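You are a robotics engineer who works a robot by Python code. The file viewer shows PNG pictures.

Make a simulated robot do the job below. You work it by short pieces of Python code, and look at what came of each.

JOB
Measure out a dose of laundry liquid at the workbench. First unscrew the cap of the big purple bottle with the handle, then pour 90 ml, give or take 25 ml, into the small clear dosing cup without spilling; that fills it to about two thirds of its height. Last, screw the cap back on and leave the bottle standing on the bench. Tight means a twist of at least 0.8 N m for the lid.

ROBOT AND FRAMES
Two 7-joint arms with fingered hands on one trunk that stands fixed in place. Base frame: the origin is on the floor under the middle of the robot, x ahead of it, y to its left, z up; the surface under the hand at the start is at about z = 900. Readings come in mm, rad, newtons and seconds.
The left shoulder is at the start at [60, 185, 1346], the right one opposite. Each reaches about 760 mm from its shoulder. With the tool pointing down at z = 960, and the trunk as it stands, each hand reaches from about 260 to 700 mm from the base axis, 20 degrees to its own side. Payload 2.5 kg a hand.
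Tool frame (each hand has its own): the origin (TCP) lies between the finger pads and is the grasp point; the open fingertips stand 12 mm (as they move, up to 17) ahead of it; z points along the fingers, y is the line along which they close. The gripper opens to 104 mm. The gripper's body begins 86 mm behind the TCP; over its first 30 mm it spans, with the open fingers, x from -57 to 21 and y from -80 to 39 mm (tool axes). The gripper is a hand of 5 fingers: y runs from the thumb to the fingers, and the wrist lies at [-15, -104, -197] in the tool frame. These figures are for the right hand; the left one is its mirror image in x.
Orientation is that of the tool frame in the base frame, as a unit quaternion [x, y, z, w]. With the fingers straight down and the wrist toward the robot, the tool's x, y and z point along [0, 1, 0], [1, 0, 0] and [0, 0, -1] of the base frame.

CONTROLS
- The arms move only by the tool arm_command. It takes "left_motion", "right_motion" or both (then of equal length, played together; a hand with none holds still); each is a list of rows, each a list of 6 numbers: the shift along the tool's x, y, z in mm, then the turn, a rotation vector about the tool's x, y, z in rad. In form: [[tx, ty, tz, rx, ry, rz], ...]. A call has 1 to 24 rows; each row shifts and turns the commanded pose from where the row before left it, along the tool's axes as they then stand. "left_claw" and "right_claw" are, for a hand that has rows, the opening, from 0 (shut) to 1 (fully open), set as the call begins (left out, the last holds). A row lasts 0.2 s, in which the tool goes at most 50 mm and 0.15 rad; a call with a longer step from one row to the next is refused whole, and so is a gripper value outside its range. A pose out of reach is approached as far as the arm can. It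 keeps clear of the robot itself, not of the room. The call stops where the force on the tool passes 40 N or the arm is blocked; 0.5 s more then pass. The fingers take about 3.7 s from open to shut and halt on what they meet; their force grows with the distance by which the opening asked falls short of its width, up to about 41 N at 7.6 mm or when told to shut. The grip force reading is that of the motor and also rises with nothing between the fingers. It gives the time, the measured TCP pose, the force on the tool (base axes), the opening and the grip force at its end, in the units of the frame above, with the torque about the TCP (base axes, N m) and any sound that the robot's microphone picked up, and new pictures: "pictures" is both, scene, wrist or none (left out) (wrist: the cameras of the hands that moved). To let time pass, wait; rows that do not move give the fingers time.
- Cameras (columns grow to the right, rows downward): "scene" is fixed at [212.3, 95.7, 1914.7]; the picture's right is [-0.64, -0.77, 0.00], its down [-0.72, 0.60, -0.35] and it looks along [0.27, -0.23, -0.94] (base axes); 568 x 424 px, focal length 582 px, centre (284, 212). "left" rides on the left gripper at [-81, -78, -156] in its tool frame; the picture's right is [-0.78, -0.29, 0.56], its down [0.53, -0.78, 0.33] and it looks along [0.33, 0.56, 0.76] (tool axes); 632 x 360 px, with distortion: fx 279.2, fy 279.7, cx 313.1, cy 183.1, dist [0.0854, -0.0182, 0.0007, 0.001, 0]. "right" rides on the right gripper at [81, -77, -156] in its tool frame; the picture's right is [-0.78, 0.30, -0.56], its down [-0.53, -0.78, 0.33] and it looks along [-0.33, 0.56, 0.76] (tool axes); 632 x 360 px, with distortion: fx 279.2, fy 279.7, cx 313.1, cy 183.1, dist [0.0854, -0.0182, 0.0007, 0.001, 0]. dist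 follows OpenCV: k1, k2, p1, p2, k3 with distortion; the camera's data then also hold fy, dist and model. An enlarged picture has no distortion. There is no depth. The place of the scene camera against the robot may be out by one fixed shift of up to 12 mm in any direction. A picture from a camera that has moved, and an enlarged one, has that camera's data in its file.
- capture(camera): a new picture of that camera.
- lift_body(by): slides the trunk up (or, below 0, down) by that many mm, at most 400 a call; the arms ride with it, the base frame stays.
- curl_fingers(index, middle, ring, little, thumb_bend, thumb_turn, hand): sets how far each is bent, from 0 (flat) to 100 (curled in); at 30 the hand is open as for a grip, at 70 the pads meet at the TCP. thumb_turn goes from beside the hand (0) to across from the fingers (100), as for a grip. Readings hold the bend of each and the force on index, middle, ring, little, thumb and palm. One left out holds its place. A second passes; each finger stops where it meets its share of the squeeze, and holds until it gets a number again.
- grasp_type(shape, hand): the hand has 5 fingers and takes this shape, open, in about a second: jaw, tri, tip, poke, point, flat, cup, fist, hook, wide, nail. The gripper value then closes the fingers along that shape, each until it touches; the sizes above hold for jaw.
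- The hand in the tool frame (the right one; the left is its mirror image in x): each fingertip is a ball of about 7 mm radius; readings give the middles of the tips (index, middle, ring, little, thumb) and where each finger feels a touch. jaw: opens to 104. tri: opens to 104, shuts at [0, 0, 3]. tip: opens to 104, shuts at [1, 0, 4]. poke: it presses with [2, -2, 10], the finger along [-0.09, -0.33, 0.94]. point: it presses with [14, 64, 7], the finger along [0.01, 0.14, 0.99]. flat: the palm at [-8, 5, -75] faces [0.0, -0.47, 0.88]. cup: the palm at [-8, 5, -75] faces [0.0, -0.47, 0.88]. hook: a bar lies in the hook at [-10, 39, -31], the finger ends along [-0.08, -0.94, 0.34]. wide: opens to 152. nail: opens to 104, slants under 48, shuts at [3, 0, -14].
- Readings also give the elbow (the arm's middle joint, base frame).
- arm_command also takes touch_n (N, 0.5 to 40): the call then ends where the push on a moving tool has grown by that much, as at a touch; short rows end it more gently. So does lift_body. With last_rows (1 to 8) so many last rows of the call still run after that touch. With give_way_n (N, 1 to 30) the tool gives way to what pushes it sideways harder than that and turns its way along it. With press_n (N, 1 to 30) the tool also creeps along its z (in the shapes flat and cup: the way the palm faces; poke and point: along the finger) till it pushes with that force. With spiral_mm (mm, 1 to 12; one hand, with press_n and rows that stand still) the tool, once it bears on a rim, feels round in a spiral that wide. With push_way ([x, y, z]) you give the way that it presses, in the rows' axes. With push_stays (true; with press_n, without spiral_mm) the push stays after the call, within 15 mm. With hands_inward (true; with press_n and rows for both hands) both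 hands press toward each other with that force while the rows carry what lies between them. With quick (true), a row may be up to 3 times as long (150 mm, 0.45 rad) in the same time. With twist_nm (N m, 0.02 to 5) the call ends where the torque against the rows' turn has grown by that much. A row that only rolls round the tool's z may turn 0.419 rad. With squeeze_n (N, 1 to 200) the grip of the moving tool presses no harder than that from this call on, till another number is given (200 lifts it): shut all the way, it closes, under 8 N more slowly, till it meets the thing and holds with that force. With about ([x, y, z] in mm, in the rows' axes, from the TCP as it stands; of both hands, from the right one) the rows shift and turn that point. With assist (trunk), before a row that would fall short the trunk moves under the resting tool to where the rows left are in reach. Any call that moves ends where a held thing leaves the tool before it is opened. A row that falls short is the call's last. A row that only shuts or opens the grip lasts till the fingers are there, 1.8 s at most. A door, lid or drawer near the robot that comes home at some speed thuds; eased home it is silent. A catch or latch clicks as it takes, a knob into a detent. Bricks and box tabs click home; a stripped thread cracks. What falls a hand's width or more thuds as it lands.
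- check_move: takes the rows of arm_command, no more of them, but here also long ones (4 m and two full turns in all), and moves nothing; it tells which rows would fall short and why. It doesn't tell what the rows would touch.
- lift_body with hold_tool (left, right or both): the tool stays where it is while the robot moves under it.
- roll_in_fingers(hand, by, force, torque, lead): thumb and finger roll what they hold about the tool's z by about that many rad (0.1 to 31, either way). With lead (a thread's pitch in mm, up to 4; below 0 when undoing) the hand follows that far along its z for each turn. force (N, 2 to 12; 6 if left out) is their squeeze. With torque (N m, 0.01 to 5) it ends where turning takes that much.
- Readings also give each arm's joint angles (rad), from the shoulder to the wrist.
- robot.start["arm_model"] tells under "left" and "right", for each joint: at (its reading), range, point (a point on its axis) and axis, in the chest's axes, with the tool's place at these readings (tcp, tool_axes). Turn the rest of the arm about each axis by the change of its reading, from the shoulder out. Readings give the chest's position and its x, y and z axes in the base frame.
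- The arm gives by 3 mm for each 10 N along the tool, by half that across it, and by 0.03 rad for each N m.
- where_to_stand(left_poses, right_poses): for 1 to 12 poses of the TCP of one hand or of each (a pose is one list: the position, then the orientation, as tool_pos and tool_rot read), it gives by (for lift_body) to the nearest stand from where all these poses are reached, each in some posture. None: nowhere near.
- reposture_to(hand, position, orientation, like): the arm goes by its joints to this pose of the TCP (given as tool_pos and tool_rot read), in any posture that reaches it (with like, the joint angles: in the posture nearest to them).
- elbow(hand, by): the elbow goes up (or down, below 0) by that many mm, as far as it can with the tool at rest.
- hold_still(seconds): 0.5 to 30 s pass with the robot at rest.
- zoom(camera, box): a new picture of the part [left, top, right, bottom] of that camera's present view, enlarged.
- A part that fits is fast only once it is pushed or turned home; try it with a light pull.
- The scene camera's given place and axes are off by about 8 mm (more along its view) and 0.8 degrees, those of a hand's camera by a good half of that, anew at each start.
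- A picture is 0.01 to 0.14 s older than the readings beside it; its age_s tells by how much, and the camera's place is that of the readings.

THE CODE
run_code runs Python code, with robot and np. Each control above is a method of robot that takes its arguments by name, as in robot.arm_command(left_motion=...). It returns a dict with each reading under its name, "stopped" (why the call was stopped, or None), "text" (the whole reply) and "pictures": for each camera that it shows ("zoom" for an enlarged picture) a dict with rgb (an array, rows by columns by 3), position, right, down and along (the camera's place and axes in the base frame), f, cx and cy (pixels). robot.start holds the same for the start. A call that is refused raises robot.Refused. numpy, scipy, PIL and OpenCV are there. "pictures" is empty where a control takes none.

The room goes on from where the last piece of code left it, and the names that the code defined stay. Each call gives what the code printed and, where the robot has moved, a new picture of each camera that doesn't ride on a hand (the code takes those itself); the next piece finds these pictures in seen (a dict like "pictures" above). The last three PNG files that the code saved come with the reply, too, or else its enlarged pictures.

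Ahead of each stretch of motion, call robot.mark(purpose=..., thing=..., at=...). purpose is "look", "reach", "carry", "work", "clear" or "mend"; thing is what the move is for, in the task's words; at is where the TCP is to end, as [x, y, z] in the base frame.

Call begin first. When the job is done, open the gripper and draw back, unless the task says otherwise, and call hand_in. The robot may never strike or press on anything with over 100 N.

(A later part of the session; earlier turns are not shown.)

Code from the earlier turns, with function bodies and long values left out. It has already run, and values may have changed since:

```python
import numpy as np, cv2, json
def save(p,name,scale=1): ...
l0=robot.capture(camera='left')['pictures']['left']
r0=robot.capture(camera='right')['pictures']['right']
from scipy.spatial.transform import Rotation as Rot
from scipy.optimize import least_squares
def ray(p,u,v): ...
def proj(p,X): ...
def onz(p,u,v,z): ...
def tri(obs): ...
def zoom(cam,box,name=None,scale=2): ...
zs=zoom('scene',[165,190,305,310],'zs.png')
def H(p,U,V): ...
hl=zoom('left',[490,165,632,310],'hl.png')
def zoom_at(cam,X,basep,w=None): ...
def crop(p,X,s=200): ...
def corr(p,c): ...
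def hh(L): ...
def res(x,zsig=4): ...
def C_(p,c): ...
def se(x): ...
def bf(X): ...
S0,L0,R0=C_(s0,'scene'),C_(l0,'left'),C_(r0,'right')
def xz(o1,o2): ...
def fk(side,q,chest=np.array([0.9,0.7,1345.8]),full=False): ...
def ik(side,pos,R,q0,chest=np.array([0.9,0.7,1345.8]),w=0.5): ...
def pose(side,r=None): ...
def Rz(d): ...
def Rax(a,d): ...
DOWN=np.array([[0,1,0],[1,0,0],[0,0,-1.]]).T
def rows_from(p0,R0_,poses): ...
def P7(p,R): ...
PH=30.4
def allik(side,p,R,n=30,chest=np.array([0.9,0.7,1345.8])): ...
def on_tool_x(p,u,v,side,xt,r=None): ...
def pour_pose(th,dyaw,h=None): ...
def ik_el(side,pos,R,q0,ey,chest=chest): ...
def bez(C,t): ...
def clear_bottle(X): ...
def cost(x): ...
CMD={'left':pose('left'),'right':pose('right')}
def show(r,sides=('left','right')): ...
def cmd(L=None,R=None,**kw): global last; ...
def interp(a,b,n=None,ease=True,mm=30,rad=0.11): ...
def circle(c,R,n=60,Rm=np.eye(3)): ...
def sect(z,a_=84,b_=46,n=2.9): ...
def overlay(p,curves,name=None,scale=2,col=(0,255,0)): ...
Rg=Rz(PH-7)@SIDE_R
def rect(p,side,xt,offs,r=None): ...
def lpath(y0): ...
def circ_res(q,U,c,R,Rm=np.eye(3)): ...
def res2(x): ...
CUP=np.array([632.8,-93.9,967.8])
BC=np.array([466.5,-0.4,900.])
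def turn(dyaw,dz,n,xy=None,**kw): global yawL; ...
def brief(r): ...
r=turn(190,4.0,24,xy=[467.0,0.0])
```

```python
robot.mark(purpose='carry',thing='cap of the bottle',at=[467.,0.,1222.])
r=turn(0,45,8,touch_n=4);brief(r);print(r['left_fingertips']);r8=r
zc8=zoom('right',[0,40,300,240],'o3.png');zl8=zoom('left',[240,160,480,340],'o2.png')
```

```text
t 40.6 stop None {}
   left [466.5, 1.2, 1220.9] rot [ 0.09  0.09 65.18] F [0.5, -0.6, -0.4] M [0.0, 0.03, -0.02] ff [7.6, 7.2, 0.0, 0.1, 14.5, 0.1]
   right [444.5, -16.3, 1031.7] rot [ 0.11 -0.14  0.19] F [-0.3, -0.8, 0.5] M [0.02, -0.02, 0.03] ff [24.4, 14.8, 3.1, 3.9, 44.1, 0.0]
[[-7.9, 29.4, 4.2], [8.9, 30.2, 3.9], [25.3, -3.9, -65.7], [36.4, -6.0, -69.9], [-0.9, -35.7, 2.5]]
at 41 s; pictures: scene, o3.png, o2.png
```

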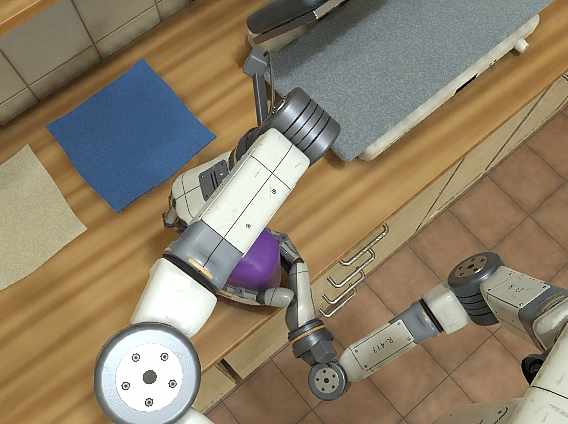

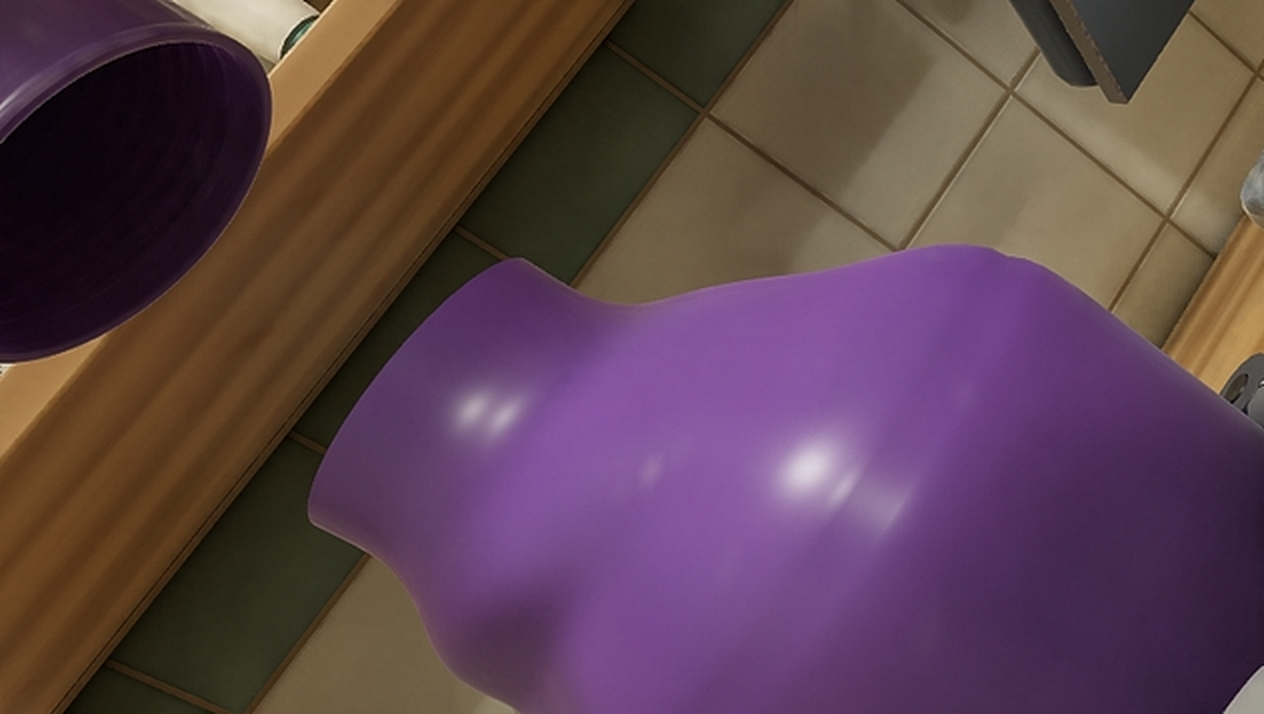

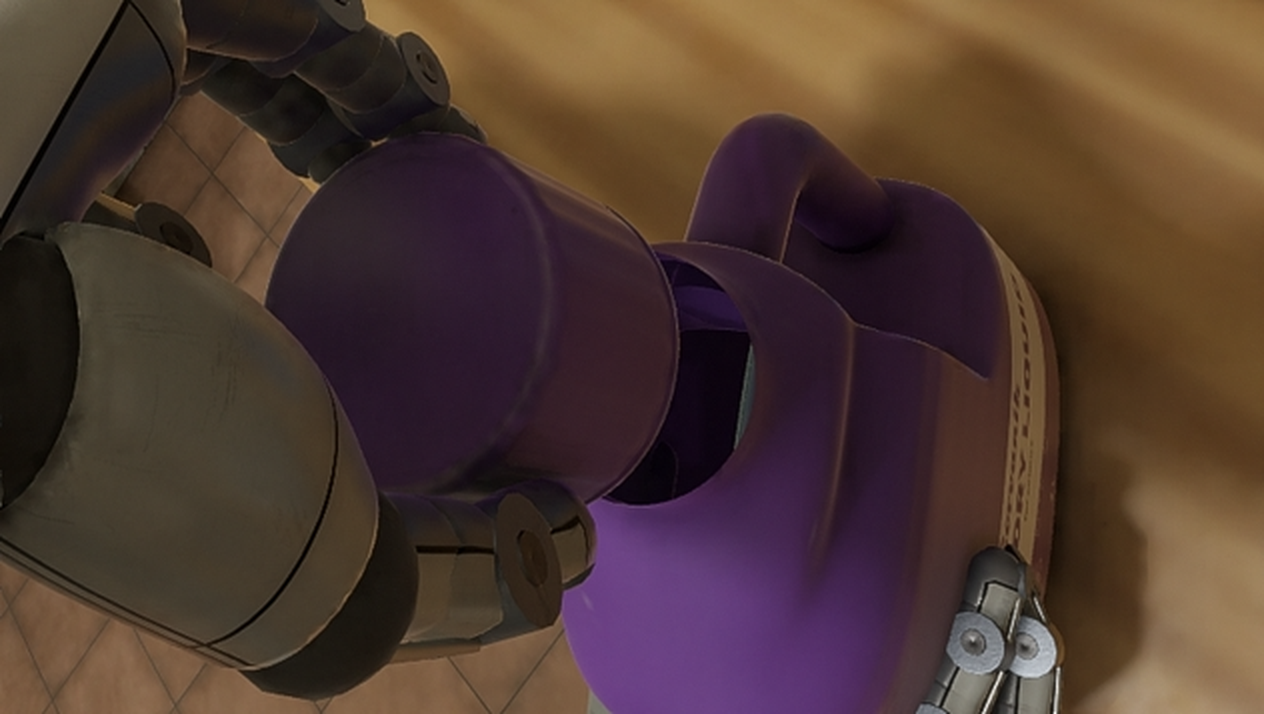

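```python
ZC8,ZL8=C_(zc8,'right'),C_(zl8,'left')
Ur=hh([(309,515),(318,472),(362,397),(430,320),(490,268),(520,258)]);Ul=hh([(680,257),(725,290),(752,345),(750,420),(715,475),(650,504)])
s=least_squares(lambda x:np.r_[circ_res(ZC8,Ur,x[:3],x[3]),circ_res(ZL8,Ul,x[:3],x[3])],[466.5,-0.4,1152,25]);print(s.x,s.fun)
NECK=s.x.copy()
def bf(X): return Rz(PH).T@(np.array(X)-BC)
for uv in [(750,348),(741,400),(735,445)]:
    print([bf(onz(*H(ZL8,*uv),z)) for z in (1060,1040,1020,1000)])
zl9=zoom('left',[360,210,466,290],'o2.png')
ZL9=C_(zl9,'left')
```

```text
[ 465.8     0.43 1152.27   25.8 ] [ 0.05  0.03  0.04  0.36 -0.18 -0.52  0.35 -0.12 -0.35 -0.08 -0.07 -0.07]
[array([ 18.19,  12.82, 160.  ]), array([ 20.33,  20.45, 140.  ]), array([ 22.47,  28.07, 120.  ]), array([ 24.6,  35.7, 100. ])]
[array([  3.63,  13.59, 160.  ]), array([  4.85,  21.26, 140.  ]), array([  6.06,  28.94, 120.  ]), array([  7.28,  36.61, 100.  ])]
[array([ -8.63,  13.73, 160.  ]), array([ -8.19,  21.41, 140.  ]), array([ -7.75,  29.1 , 120.  ]), array([ -7.31,  36.78, 100.  ])]
at 41 s; pictures: o2.png
```

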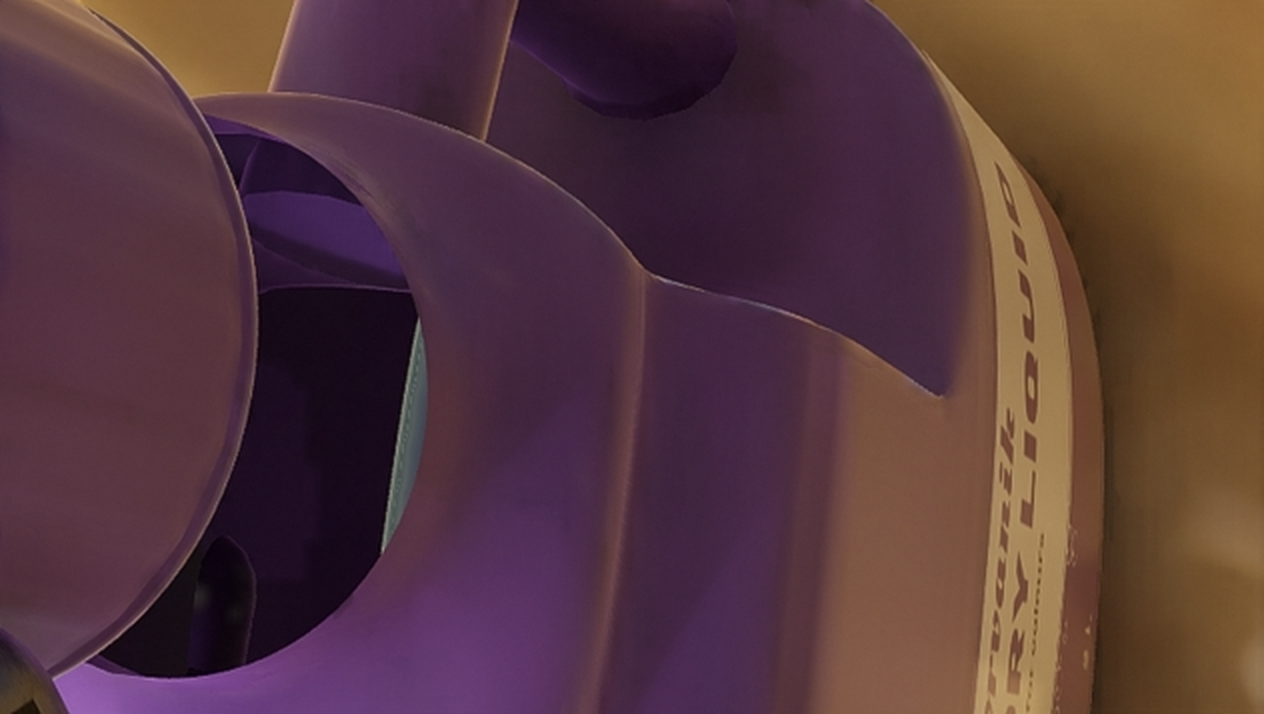

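```python
def inside(B,wall=1.5,notch=True):
    u,v,z=B.T
    a_=np.interp(z,[0,188,200,213,232,240,252],[84,84,74,56,32,26,26])-wall; b_=np.interp(z,[0,188,200,210,228,240,252],[46,46,43,34,31,26,26])-wall; n=np.interp(z,[190,240],[2.9,2])
    m=((np.abs(u)/a_)**n+(np.abs(v)/b_)**n<1)&(z>wall)&(z<252)
    if notch: m&=~((u>23)&(z>131)&(z<222))
    return m
G=np.stack(np.meshgrid(np.arange(-85,85,2.),np.arange(-46,47,1.),np.arange(0.5,253,2.),indexing='ij'),-1).reshape(-1,3)
for nt in (True,False):
    g=G[inside(G,notch=nt)]; print('total',len(g)*4e-3,'at 81:',(g[:,2]<81).sum()*4e-3)
    print({th:int((g[:,1]*np.sin(np.radians(th))+g[:,2]*np.cos(np.radians(th))< -24.5*np.sin(np.radians(th))+252*np.cos(np.radians(th))).sum()*4e-3) for th in (70,75,78,80,82,83,84,85,86,88)})
BC=np.array([466.1,0.0,900.])
Pg,Rgm=pose('right'); RB0=Rz(PH+0.5)
B_t=(Rg.T@(BC-CMD['right'][0]),Rg.T@RB0)   # bottle in commanded tool frame
HOME_R=CMD['right']; print(B_t)
LIP=np.array([0,-25.5,252.3])
def bottle_pose(th,az,h,short=10):
    RB=Rz(az)@Rax([1,0,0],th); d=-Rz(az)[:,1]
    return CUP+[0,0,h]-short*d-RB@LIP,RB
def tool_for(Bp,Bt=None):
    Bt=Bt or B_t; R=Bp[1]@Bt[1].T; return Bp[0]-R@Bt[0],R
def cam_at(side,P,R):
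    p0=C_({'left':l0,'right':r0}[side],side); P0,R0_=pose(side,robot.start); D=R@R0_.T
    q=dict(p0); q['position']=P+D@(p0['position']-P0)
    for k in('right','down','along'): q[k]=D@p0[k]
    return q
def cupring(h,n=24): return circle([CUP[0],CUP[1],900+h],25.5+5.3*h/68,n)
def vis(o,X,Bp):
    t=np.linspace(0,1,200)[:,None]; out=[]
    for x_ in X:
        d=(o-x_); d=d/np.linalg.norm(d)*min(np.linalg.norm(d),350); out.append(not inside((x_+t*d-Bp[0])@Bp[1],0).any())
    return np.mean(out)
for az in (30,20,10):
    Bp=bottle_pose(85,az,20); P,R=tool_for(Bp); q=cam_at('right',P,R)
    qq,PP=ik_el('right',P,R,np.array([0.84,0.41,-1.6,1.63,-0.15,-1.,-2.08]),-1.4)
    print(az,P,'q',qq,'wrist',PP[5],'cam',q['position'],'cup px',proj(q,np.array([CUP,CUP-[0,0,68],Bp[0]+Bp[1]@LIP])).ravel(),'vis r',vis(q['position'],cupring(44),Bp),'scene',vis(S0['position'],cupring(44),Bp))
    for PL,yw in [((450,170,1260),30),((450,130,1280),60),((520,130,1280),30),((580,130,1280),0),((560,100,1280),-30),((430,60,1300),50)]:
        q=cam_at('left',np.array(PL),Rz(yw)@DOWN); print('   ',PL,yw,q['position'],proj(q,CUP)[0],vis(q['position'],cupring(44),Bp))
```

```text
total 2439.276 at 81: 1030.72
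{70: 1961, 75: 1675, 78: 1432, 80: 1264, 82: 1098, 83: 1014, 84: 932, 85: 850, 86: 768, 88: 607}
total 2765.976 at 81: 1030.72
{70: 2146, 75: 1824, 78: 1560, 80: 1379, 82: 1200, 83: 1110, 84: 1022, 85: 933, 86: 845, 88: 671}
(array([-130.  ,   -7.  ,   27.05]), array([[ 0.  ,  0.  ,  1.  ],
       [-0.13, -0.99,  0.  ],
       [ 0.99, -0.13,  0.  ]]))
30 [541.9    8.07 999.15] q [ 0.83  0.45 -1.4   1.59  0.26 -0.86 -2.28] wrist [ 371.29  -60.2  1126.6 ] cam [ 448.46 -123.73 1103.18] cup px [144.79  98.83 201.91  60.26 137.59 124.78] vis r 1.0 scene 0.4166666666666667
    (450, 170, 1260) 30 [ 424.84   63.69 1413.88] [703.45 123.87] 0.16666666666666666
    (450, 130, 1280) 60 [ 481.37   25.36 1433.88] [775.4  263.55] 0.375
    (520, 130, 1280) 30 [ 494.84   23.69 1433.88] [652.26 196.01] 0.375
    (580, 130, 1280) 0 [ 505.06   50.51 1433.88] [572.77 164.46] 0.2916666666666667
    (560, 100, 1280) -30 [ 455.36   68.63 1433.88] [452.47 147.88] 0.125
    (430, 60, 1300) 50 [ 442.72  -48.5  1453.88] [628.41 181.29] 0.5833333333333334
20 [560.99  22.31 999.15] q [ 0.85  0.29 -1.4   1.45  0.17 -1.   -2.11] wrist [ 381.12  -15.31 1126.6 ] cam [ 446.08  -91.26 1103.18] cup px [144.79  98.83 201.91  60.26 137.59 124.78] vis r 1.0 scene 0.4583333333333333
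    (450, 170, 1260) 30 [ 424.84   63.69 1413.88] [703.45 123.87] 0.2916666666666667
    (450, 130, 1280) 60 [ 481.37   25.36 1433.88] [775.4  263.55] 0.4583333333333333
    (520, 130, 1280) 30 [ 494.84   23.69 1433.88] [652.26 196.01] 0.4583333333333333
    (580, 130, 1280) 0 [ 505.06   50.51 1433.88] [572.77 164.46] 0.375
    (560, 100, 1280) -30 [ 455.36   68.63 1433.88] [452.47 147.88] 0.2916666666666667
    (430, 60, 1300) 50 [ 442.72  -48.5  1453.88] [628.41 181.29] 0.625
10 [582.26  33.01 999.15] q [ 0.89  0.11 -1.4   1.24  0.13 -1.08 -1.98] wrist [ 398.59   27.19 1126.6 ] cam [ 449.38  -58.88 1103.18] cup px [144.79  98.83 201.91  60.26 137.59 124.78] vis r 1.0 scene 0.5833333333333334
    (450, 170, 1260) 30 [ 424.84   63.69 1413.88] [703.45 123.87] 0.4166666666666667
    (450, 130, 1280) 60 [ 481.37   25.36 1433.88] [775.4  263.55] 0.5
    (520, 130, 1280) 30 [ 494.84   23.69 1433.88] [652.26 196.01] 0.5
    (580, 130, 1280) 0 [ 505.06   50.51 1433.88] [572.77 164.46] 0.4166666666666667
    (560, 100, 1280) -30 [ 455.36   68.63 1433.88] [452.47 147.88] 0.375
    (430, 60, 1300) 50 [ 442.72  -48.5  1453.88] [628.41 181.29] 0.7083333333333334
at 41 s; pictures: none, as the robot has not moved
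```

```python
CAP_UP=CMD['left']
PARK=(np.array([440.,190.,1265.]),Rz(35)@DOWN)
pl=interp(CMD['left'],PARK,n=9)
print(robot.check_move(left_motion=rows_from(*CMD['left'],pl))['text'].split('\n')[0])
robot.mark(purpose='carry',thing='cap of the bottle',at=[float(v) for v in PARK[0]])
r=cmd(L=pl);brief(r)
zs9=zoom('scene',[165,190,305,310],'o1.png'); zc9=zoom('right',[0,40,300,240]); r9=r
robot.mark(purpose='carry',thing='big purple bottle',at=[float(v) for v in HOME_R[0]+[0,0,22]])
r=cmd(R=interp(CMD['right'],(HOME_R[0]+[0,0,22],HOME_R[1]),n=4));brief(r);print(r['right_fingertips'],r['right_touch']);r10=r
zs10=zoom('scene',[165,190,305,310],'o2.png'); zc10=zoom('right',[0,40,300,240],'o3.png')
```

```text
every row is in reach
t 42.9 stop None {}
   left [440.6, 190.4, 1264.2] rot [-0.08 -0.08 35.33] F [-0.3, 0.2, 0.3] M [-0.01, 0.02, -0.03] ff [6.6, 8.1, 0.0, 0.0, 14.4, 0.0]
   right [444.5, -16.2, 1032.0] rot [ 0.29 -0.19  0.17] F [-0.7, 0.1, 0.1] M [0.14, -0.01, -0.04] ff [25.5, 15.5, 3.2, 0.0, 43.4, 0.0]
t 44.9 stop None {}
   left [440.7, 190.0, 1264.3] rot [ 0.    0.   35.38] F [0.4, 0.0, 0.1] M [0.0, -0.04, 0.03] ff [6.8, 7.4, 0.0, 0.1, 14.0, 0.1]
   right [444.4, -15.9, 1053.6] rot [-0.21  0.21  0.09] F [-0.2, 0.8, -9.8] M [-0.12, 0.23, -0.02] ff [26.3, 14.0, 3.3, 0.1, 42.6, 0.1]
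[[4.7, 49.2, 4.9], [-12.9, 47.2, 5.2], [-28.6, 47.0, 2.3], [-44.0, 56.4, -19.2], [-2.4, -50.2, 3.1]] [[6.9, 41.1, -20.6], [-12.7, 42.9, 5.6], [-28.9, 42.0, 1.8], None, [-2.1, -47.3, 3.3]]
at 45 s; pictures: scene, o1.png, o2.png, o3.png
```

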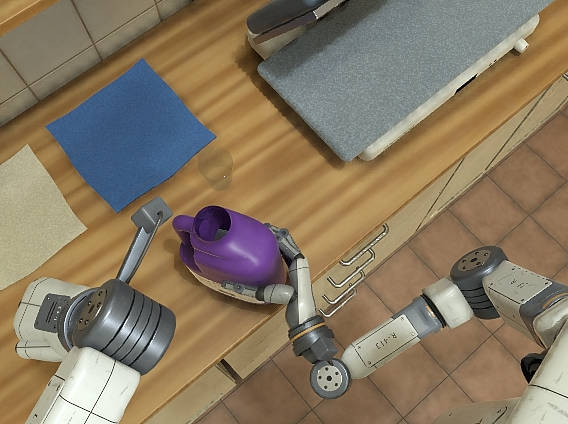

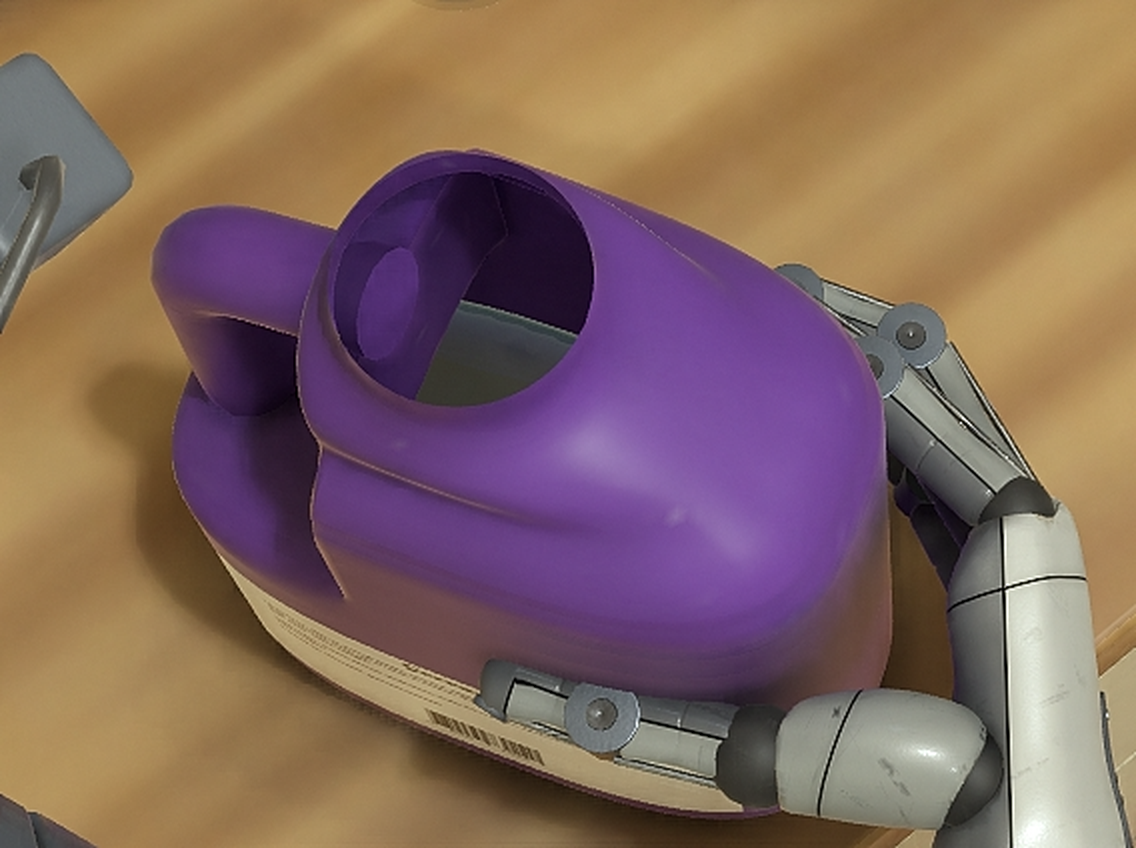

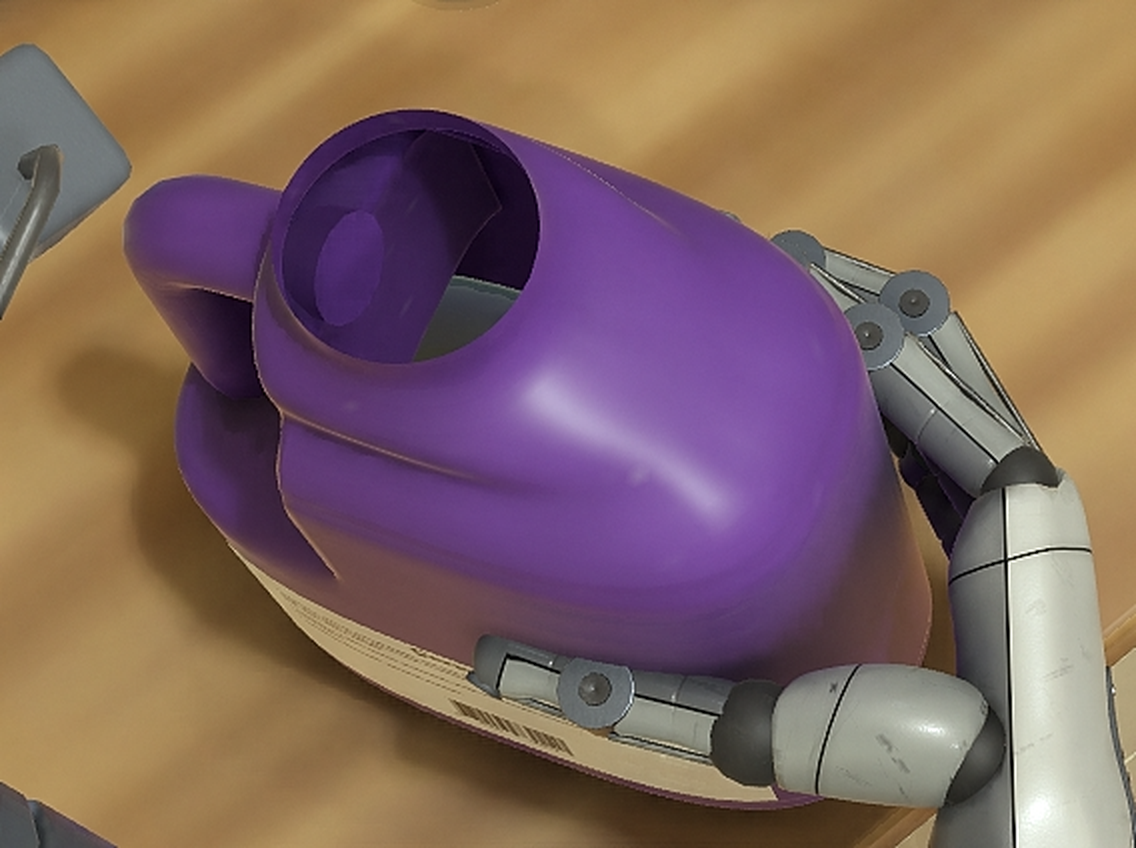

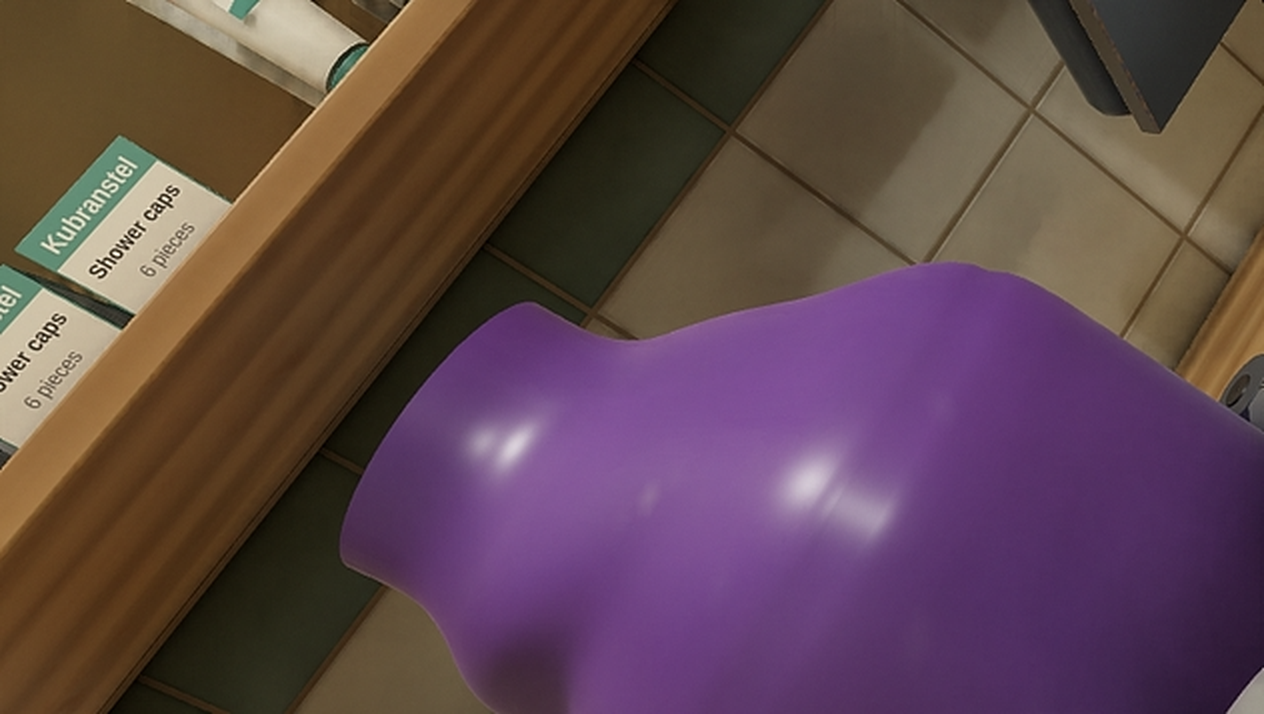

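```python
zc11=zoom('right',[0,40,300,240]);zs11=zoom('scene',[165,190,305,310])
def purple(im):
    f=cv2.GaussianBlur(im.astype(np.float32),(0,0),0.8); return (f[...,2]>1.25*f[...,1]+3)&(f[...,0]>1.15*f[...,1])
for z in (zc9,zc10,zc11):
    m=purple(z['rgb'])[:,:260]; ys,xs=np.nonzero(m); print(m.sum(),xs.mean(),ys.mean())
Z9=C_(zs9,'scene')
def on_v(p,u,v,vv,Bp):
    o,d=ray(p,u,v); o=Bp[1].T@(o-Bp[0]); d=Bp[1].T@d; return o+d*(vv-o[1])/d[1]
Bp0=(BC,RB0)
FEAT={'notch':on_v(*H(Z9,345,598),43.5,Bp0),'ntop':on_v(*H(Z9,320,443),30,Bp0),'barL':on_v(*H(Z9,427,709),45.5,Bp0),'barR':on_v(*H(Z9,543,765),45.5,Bp0)};print(FEAT)
print('level',on_v(*H(Z9,520,316),-44.5,Bp0))
Z10,C10=C_(zs10,'scene'),C_(zc10,'right')
def fitB(B0,points,rims):
    def f(x):
        R=Rot.from_rotvec(x[3:]).as_matrix()@B0[1]; P=B0[0]+B0[1]@[0,0,130]+x[:3]-R@[0,0,130]; r=list(x[:3]/10)+list(x[3:]/0.2)
        for n,p,U,V in points:
            o,d=ray(p,U/2,V/2); r+=list(np.cross(P+R@FEAT[n]-o,d)/0.5)
        for p,U in rims: r+=list(circ_res(p,U,P+R@[0,0,252.3],25.8,R)/0.5)
        return np.array(r),(P,R)
    s=least_squares(lambda x:f(x)[0],np.zeros(6),x_scale=[1,1,1,.01,.01,.01]); print('fit',s.x[:3],np.degrees(s.x[3:]),'rms',np.sqrt(np.mean(s.fun[6:]**2))*0.5); return f(s.x)[1]
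def bottle_from_tool(T,Bt=None):
    Bt=Bt or B_t; return T[0]+T[1]@Bt[0],T[1]@Bt[1]
Bp1=fitB(bottle_from_tool(CMD['right']),[('notch',Z10,339,579),('ntop',Z10,282,413),('barL',Z10,451,700),('barR',Z10,573,753)],[(Z10,hh([(273,240),(310,155),(410,110),(505,150),(541,240),(490,330),(395,365),(305,330)])),(C10,hh([(341,550),(355,490),(400,412),(460,345),(520,303)]))])
print(Bp1[0],Bp1[1][:,2],np.degrees(Rot.from_matrix(RB0.T@Bp1[1]).as_rotvec()))
```

```text
13093 220.70533873061942 237.01412968761935
10193 225.92063180614147 250.72392818601
10192 225.90600470957614 250.76501177394036
{'notch': array([ 23.91,  43.5 , 131.66]), 'ntop': array([ 23.57,  30.  , 209.76]), 'barL': array([14.66, 45.5 , 43.13]), 'barR': array([-13.23,  45.5 ,  22.18])}
level [ 21.86 -44.5   79.83]
fit [-1.7  -0.02  4.3 ] [-2.43  3.    1.71] rms 1.8874238385898843
[457.69  -5.63 926.59] [0.05 0.04 1.  ] [-0.54  3.82  1.71]
at 45 s; pictures: 117_zoom.png, 118_zoom.png
```

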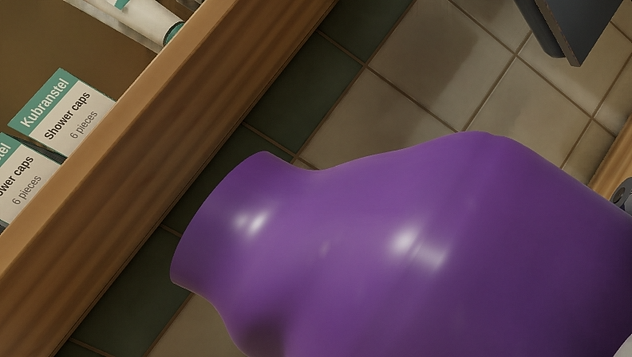

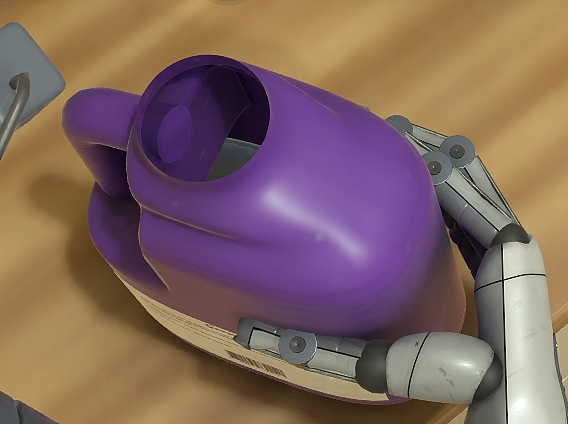

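```python
for n,uv,z in [('notch',(345,598),132),('ntop',(320,443),210),('barL',(427,709),33),('barR',(543,765),25.5)]: FEAT[n]=RB0.T@(onz(*H(Z9,*uv),900+z)-BC)
print(FEAT)
b0=bottle_from_tool(CMD['right']); R_=b0[1]@Rax([0,1,0],5); b0=(b0[0]+b0[1]@[0,0,130]-R_@[0,0,130]-[0,0,4],R_)
Bp1=fitB(b0,[('notch',Z10,339,579),('ntop',Z10,282,413),('barL',Z10,451,700),('barR',Z10,573,753)],[(Z10,hh([(273,240),(310,155),(410,110),(505,150),(541,240),(490,330),(395,365),(305,330)])),(C10,hh([(341,550),(355,490),(400,412),(460,345),(520,303)]))])
print(Bp1[0],Bp1[1][:,2],np.degrees(Rot.from_matrix(RB0.T@Bp1[1]).as_rotvec()))
B_t0=B_t
def in_tool(Bp,T): return T[1].T@(Bp[0]-T[0]),T[1].T@Bp[1]
B_t=in_tool(Bp1,CMD['right']);B_t1=B_t;print(B_t)
SURF=np.vstack([sect(z,np.interp(z,[0,188,200,213,232,240,252],[84,84,74,56,32,26,26]),np.interp(z,[0,188,200,210,228,240,252],[46,46,43,34,31,26,26]),np.interp(z,[190,240],[2.9,2]))[::2] for z in list(range(0,190,15))+list(range(190,253,4))+[252]])
HP=np.array([[6,64,-35],[-11,70,-40],[-28,68,-40],[-52,66,-25],[-58,30,-85],[-50,-60,-130],[-55,-104,-197]])
def clearance(T,Bt=None):
    Bp=bottle_from_tool(T,Bt); X=np.vstack([Bp[0]+SURF@Bp[1].T,T[0]+HP@T[1].T])
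    d=np.stack([np.hypot(*(X[:,:2]-CUP[:2]).T)-32,X[:,2]-CUP[2]],1)
    return round(X[:,2].min()-900,1),round(np.linalg.norm(np.maximum(d,0),axis=1).min(),1)
AZ=22
for th,h in [(60,100),(70,55),(74,40),(78,28),(82,22),(85,20),(88,20),(90,20)]:
    print(th,h,clearance(tool_for(bottle_pose(th,AZ,h))))
T1=tool_for(bottle_pose(70,AZ,62))
pth=interp(CMD['right'],T1,n=22)
pth=[(p+[0,0,10*np.sin(np.pi*(i+1)/22)],R) for i,(p,R) in enumerate(pth)]
print([clearance(T) for T in pth])
print(robot.check_move(right_motion=rows_from(*CMD['right'],pth+[tool_for(bottle_pose(82,AZ,22)),tool_for(bottle_pose(92,AZ,22))]))['text'])
```

```text
{'notch': array([ 23.84,  43.57, 132.  ]), 'ntop': array([ 23.51,  30.05, 210.  ]), 'barL': array([16.61, 43.76, 33.  ]), 'barR': array([-13.76,  46.06,  25.5 ])}
fit [ 0.7  -0.8  -0.89] [ 0.17 -0.78  1.1 ] rms 0.2768845481537893
[458.95  -6.4  917.47] [0.06 0.04 1.  ] [-0.3   4.24  1.08]
(array([-134.53,   -3.96,   17.95]), array([[-0.07, -0.  ,  1.  ],
       [-0.15, -0.99, -0.02],
       [ 0.99, -0.15,  0.07]]))
60 100 (np.float64(23.9), np.float64(55.6))
70 55 (np.float64(17.3), np.float64(30.5))
74 40 (np.float64(18.6), np.float64(25.0))
78 28 (np.float64(22.8), np.float64(16.6))
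82 22 (np.float64(28.3), np.float64(13.0))
85 20 (np.float64(35.1), np.float64(12.5))
88 20 (np.float64(43.6), np.float64(13.9))
90 20 (np.float64(48.3), np.float64(14.8))
[(np.float64(11.8), np.float64(100.9)), (np.float64(11.8), np.float64(101.3)), (np.float64(11.3), np.float64(101.8)), (np.float64(10.4), np.float64(101.8)), (np.float64(9.4), np.float64(101.9)), (np.float64(8.4), np.float64(101.3)), (np.float64(7.6), np.float64(100.7)), (np.float64(6.9), np.float64(99.2)), (np.float64(6.5), np.float64(97.2)), (np.float64(6.6), np.float64(95.0)), (np.float64(7.0), np.float64(91.3)), (np.float64(7.8), np.float64(87.4)), (np.float64(9.0), np.float64(83.1)), (np.float64(10.5), np.float64(77.5)), (np.float64(12.3), np.float64(72.1)), (np.float64(14.3), np.float64(65.8)), (np.float64(16.3), np.float64(60.0)), (np.float64(18.4), np.float64(53.6)), (np.float64(20.3), np.float64(48.1)), (np.float64(22.0), np.float64(43.4)), (np.float64(23.4), np.float64(39.0)), (np.float64(24.3), np.float64(35.4))]
every row is in reach
right fingertips at the last pose, as now bent (base frame): [[557.0, 12.0, 969.0], [552.0, 30.0, 972.0], [544.0, 44.0, 973.0], [518.0, 52.0, 968.0], [569.0, 19.0, 1068.0]]
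at 45 s; pictures: scene
```

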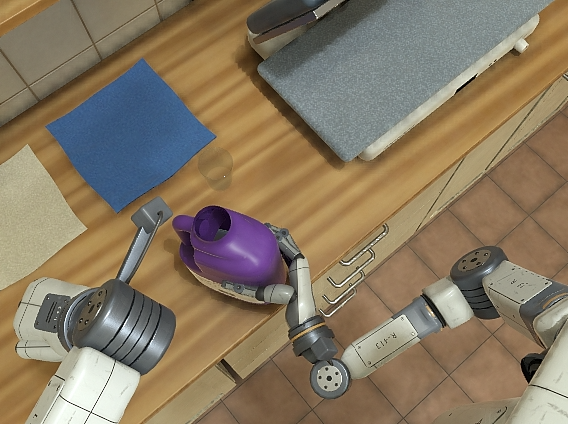

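```python
T1=tool_for(bottle_pose(64,AZ,88))
def smooth(a,b,n,bump=0):
    t=np.arange(1,n+1)/n; t=0.2*t+0.8*(3*t**2-2*t**3); w=Rot.from_matrix(a[1].T@b[1]).as_rotvec()
    return [(a[0]+(b[0]-a[0])*k+[0,0,bump*np.sin(np.pi*k)],a[1]@Rot.from_rotvec(w*k).as_matrix()) for k in t]
pth=smooth(CMD['right'],T1,20,20);print([float(clearance(T)[0]) for T in pth])
robot.mark(purpose='carry',thing='big purple bottle',at=[float(v) for v in T1[0]])
r=cmd(R=pth,pictures='wrist');brief(r);print(r['right_fingertips'],r['right_touch'],r['right_joint angles'],T1[0],np.degrees(Rot.from_matrix(pose('right')[1]@T1[1].T).as_rotvec()));r11=r
Bp=bottle_from_tool(CMD['right'])
def curvesB(Bp): return [circle(Bp[0]+Bp[1]@[0,0,252.3],25.8,60,Bp[1]),circle(CUP,32.05),circle([CUP[0],CUP[1],900.2],26.8),np.array([Bp[0]+Bp[1]@v for v in FEAT.values()])]
zs12=zoom('scene',[120,130,300,310]);zc12=zoom('right',[0,0,316,180])
overlay(C_(zs12,'scene'),curvesB(Bp),'o1.png');overlay(C_(zc12,'right'),curvesB(Bp),'o2.png');
```

```text
[12.0, 13.0, 13.9, 15.0, 16.1, 17.2, 18.4, 19.7, 20.8, 21.8, 22.5, 23.1, 23.6, 24.0, 24.4, 24.9, 25.5, 26.0, 26.5, 26.8]
t 49.2 stop None {}
   left [441.0, 190.2, 1264.0] rot [ 0.    0.   35.38] F [-1.1, -0.3, -0.1] M [0.0, 0.03, 0.05] ff [6.8, 7.6, 0.1, 0.1, 13.9, 0.0]
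   right [559.6, 15.3, 1024.0] rot [ 58.9   26.18 -11.13] F [-0.2, 0.6, -11.2] M [-0.65, 0.11, -0.01] ff [29.1, 17.5, 4.0, 0.0, 37.8, 0.1]
[[5.3, 51.0, 4.8], [-12.4, 48.1, 5.0], [-29.4, 48.0, 2.4], [-43.3, 57.0, -19.0], [0.9, -50.0, 4.0]] [[6.8, 42.2, -21.2], [-12.1, 43.7, 5.0], [-29.4, 43.9, 2.7], None, [-0.2, -45.7, 4.7]] [0.613, 0.101, -1.1, 1.435, -0.248, -1.285, -2.499] [ 558.74   13.99 1024.67] [-0.07  0.23  0.32]
at 49 s; pictures: scene, o1.png, o2.png
```

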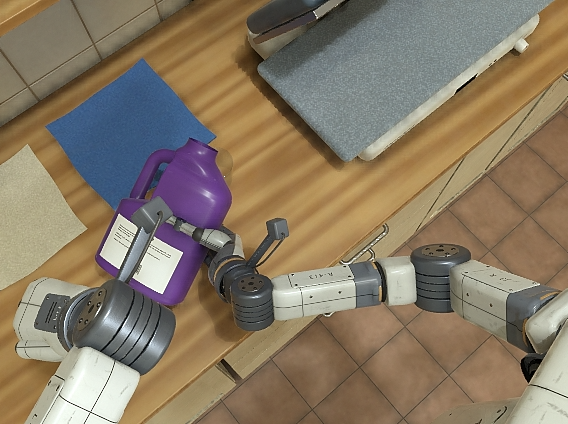

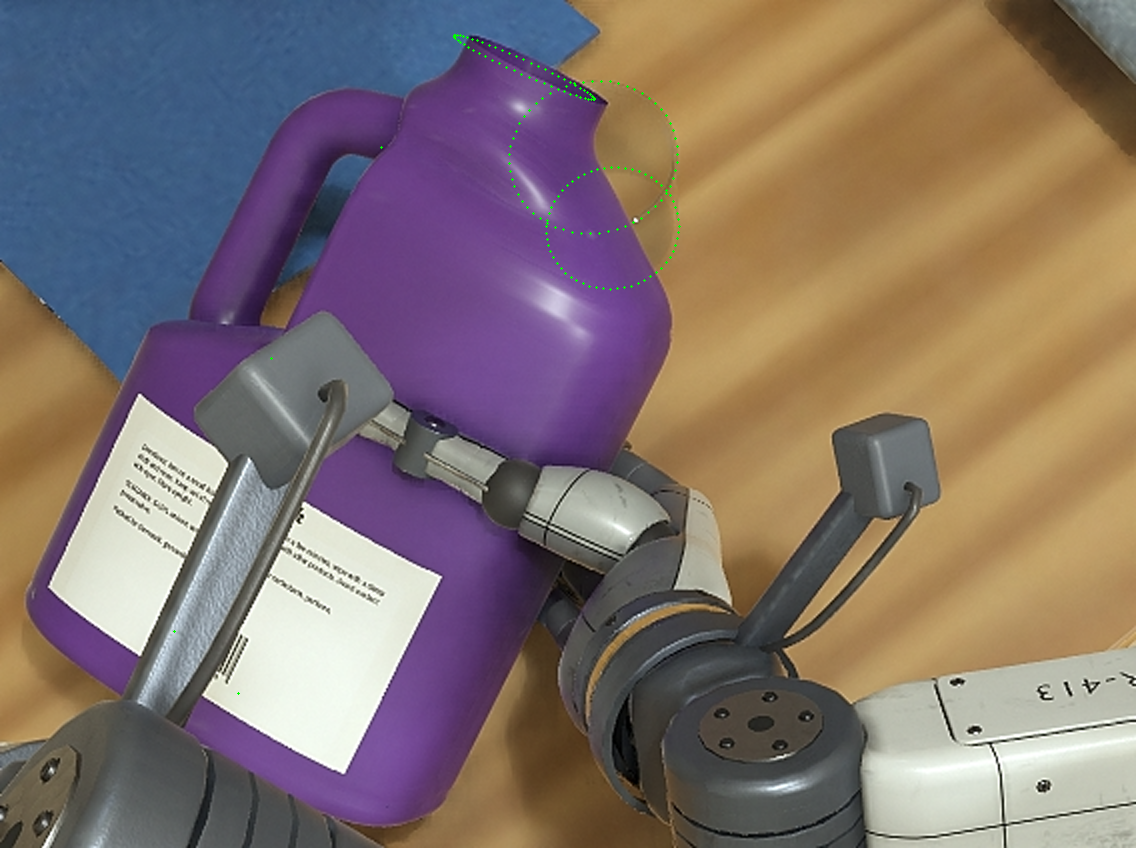

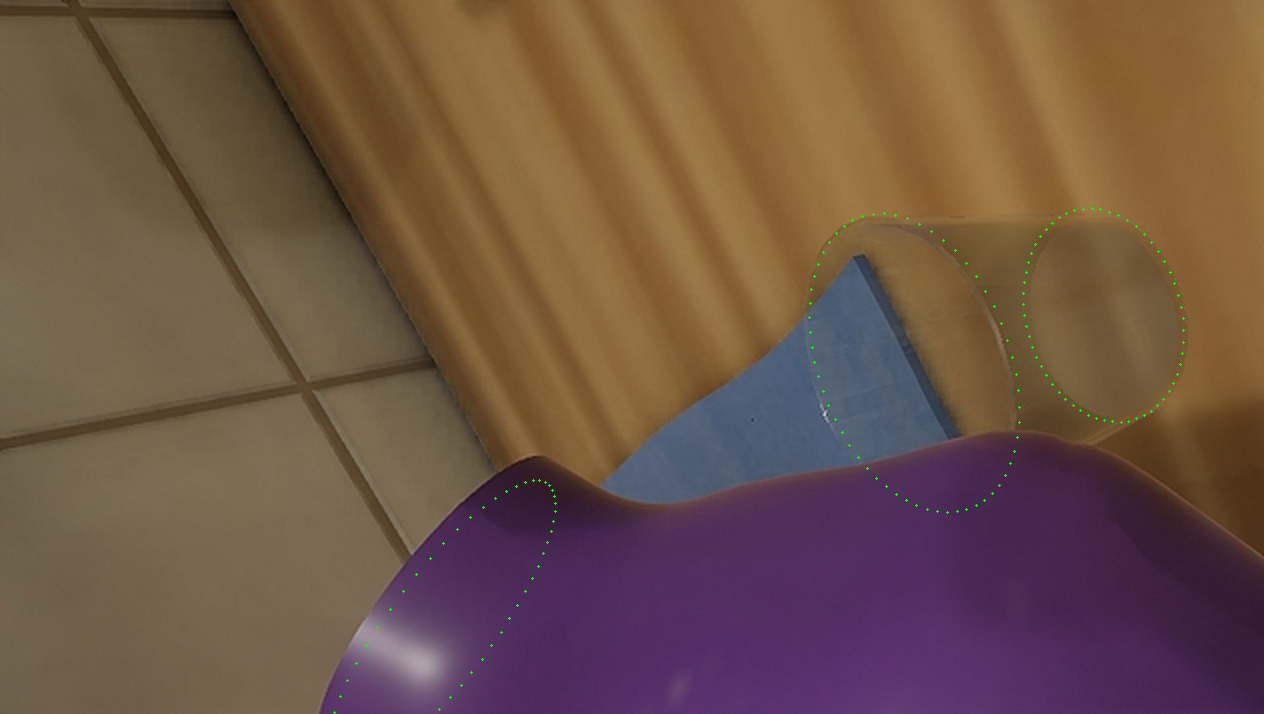

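```python
zs13=zoom('scene',[165,120,260,191],'o1.png');zc13=zoom('right',[0,40,300,240],'o2.png');l13=robot.capture(camera='left')['pictures']['left'];save(l13,'o3.png',2)
Zs,Hl=C_(zs,'scene'),C_(hl,'left')
X,e=tri([H(Zs,226,542),H(Hl,716,368)]);print(Rz(PH).T@(X-[466.2,-3,900]),e)
X,e=tri([H(Zs,356,590),H(Hl,921,464)]);print(Rz(PH).T@(X-[466.2,-3,900]),e)
for uv in [(731,748),(743,813)]: print([RB0.T@(onz(*H(Z9,*uv),900+z)-BC) for z in (10,15,90,95)])
```

```text
[65.12 36.17 91.44] [0.42784940638082725, 0.427849406380882]
[ 22.95  44.05 133.54] [0.15527803512055727, 0.15527803512051042]
[array([-53.74,  24.13,  10.  ]), array([-54.34,  25.07,  15.  ]), array([-63.21,  39.11,  90.  ]), array([-63.8 ,  40.04,  95.  ])]
[array([-62.13,  38.38,  10.  ]), array([-62.68,  39.25,  15.  ]), array([-70.92,  52.23,  90.  ]), array([-71.47,  53.09,  95.  ])]
at 49 s; pictures: o1.png, o2.png, o3.png
```

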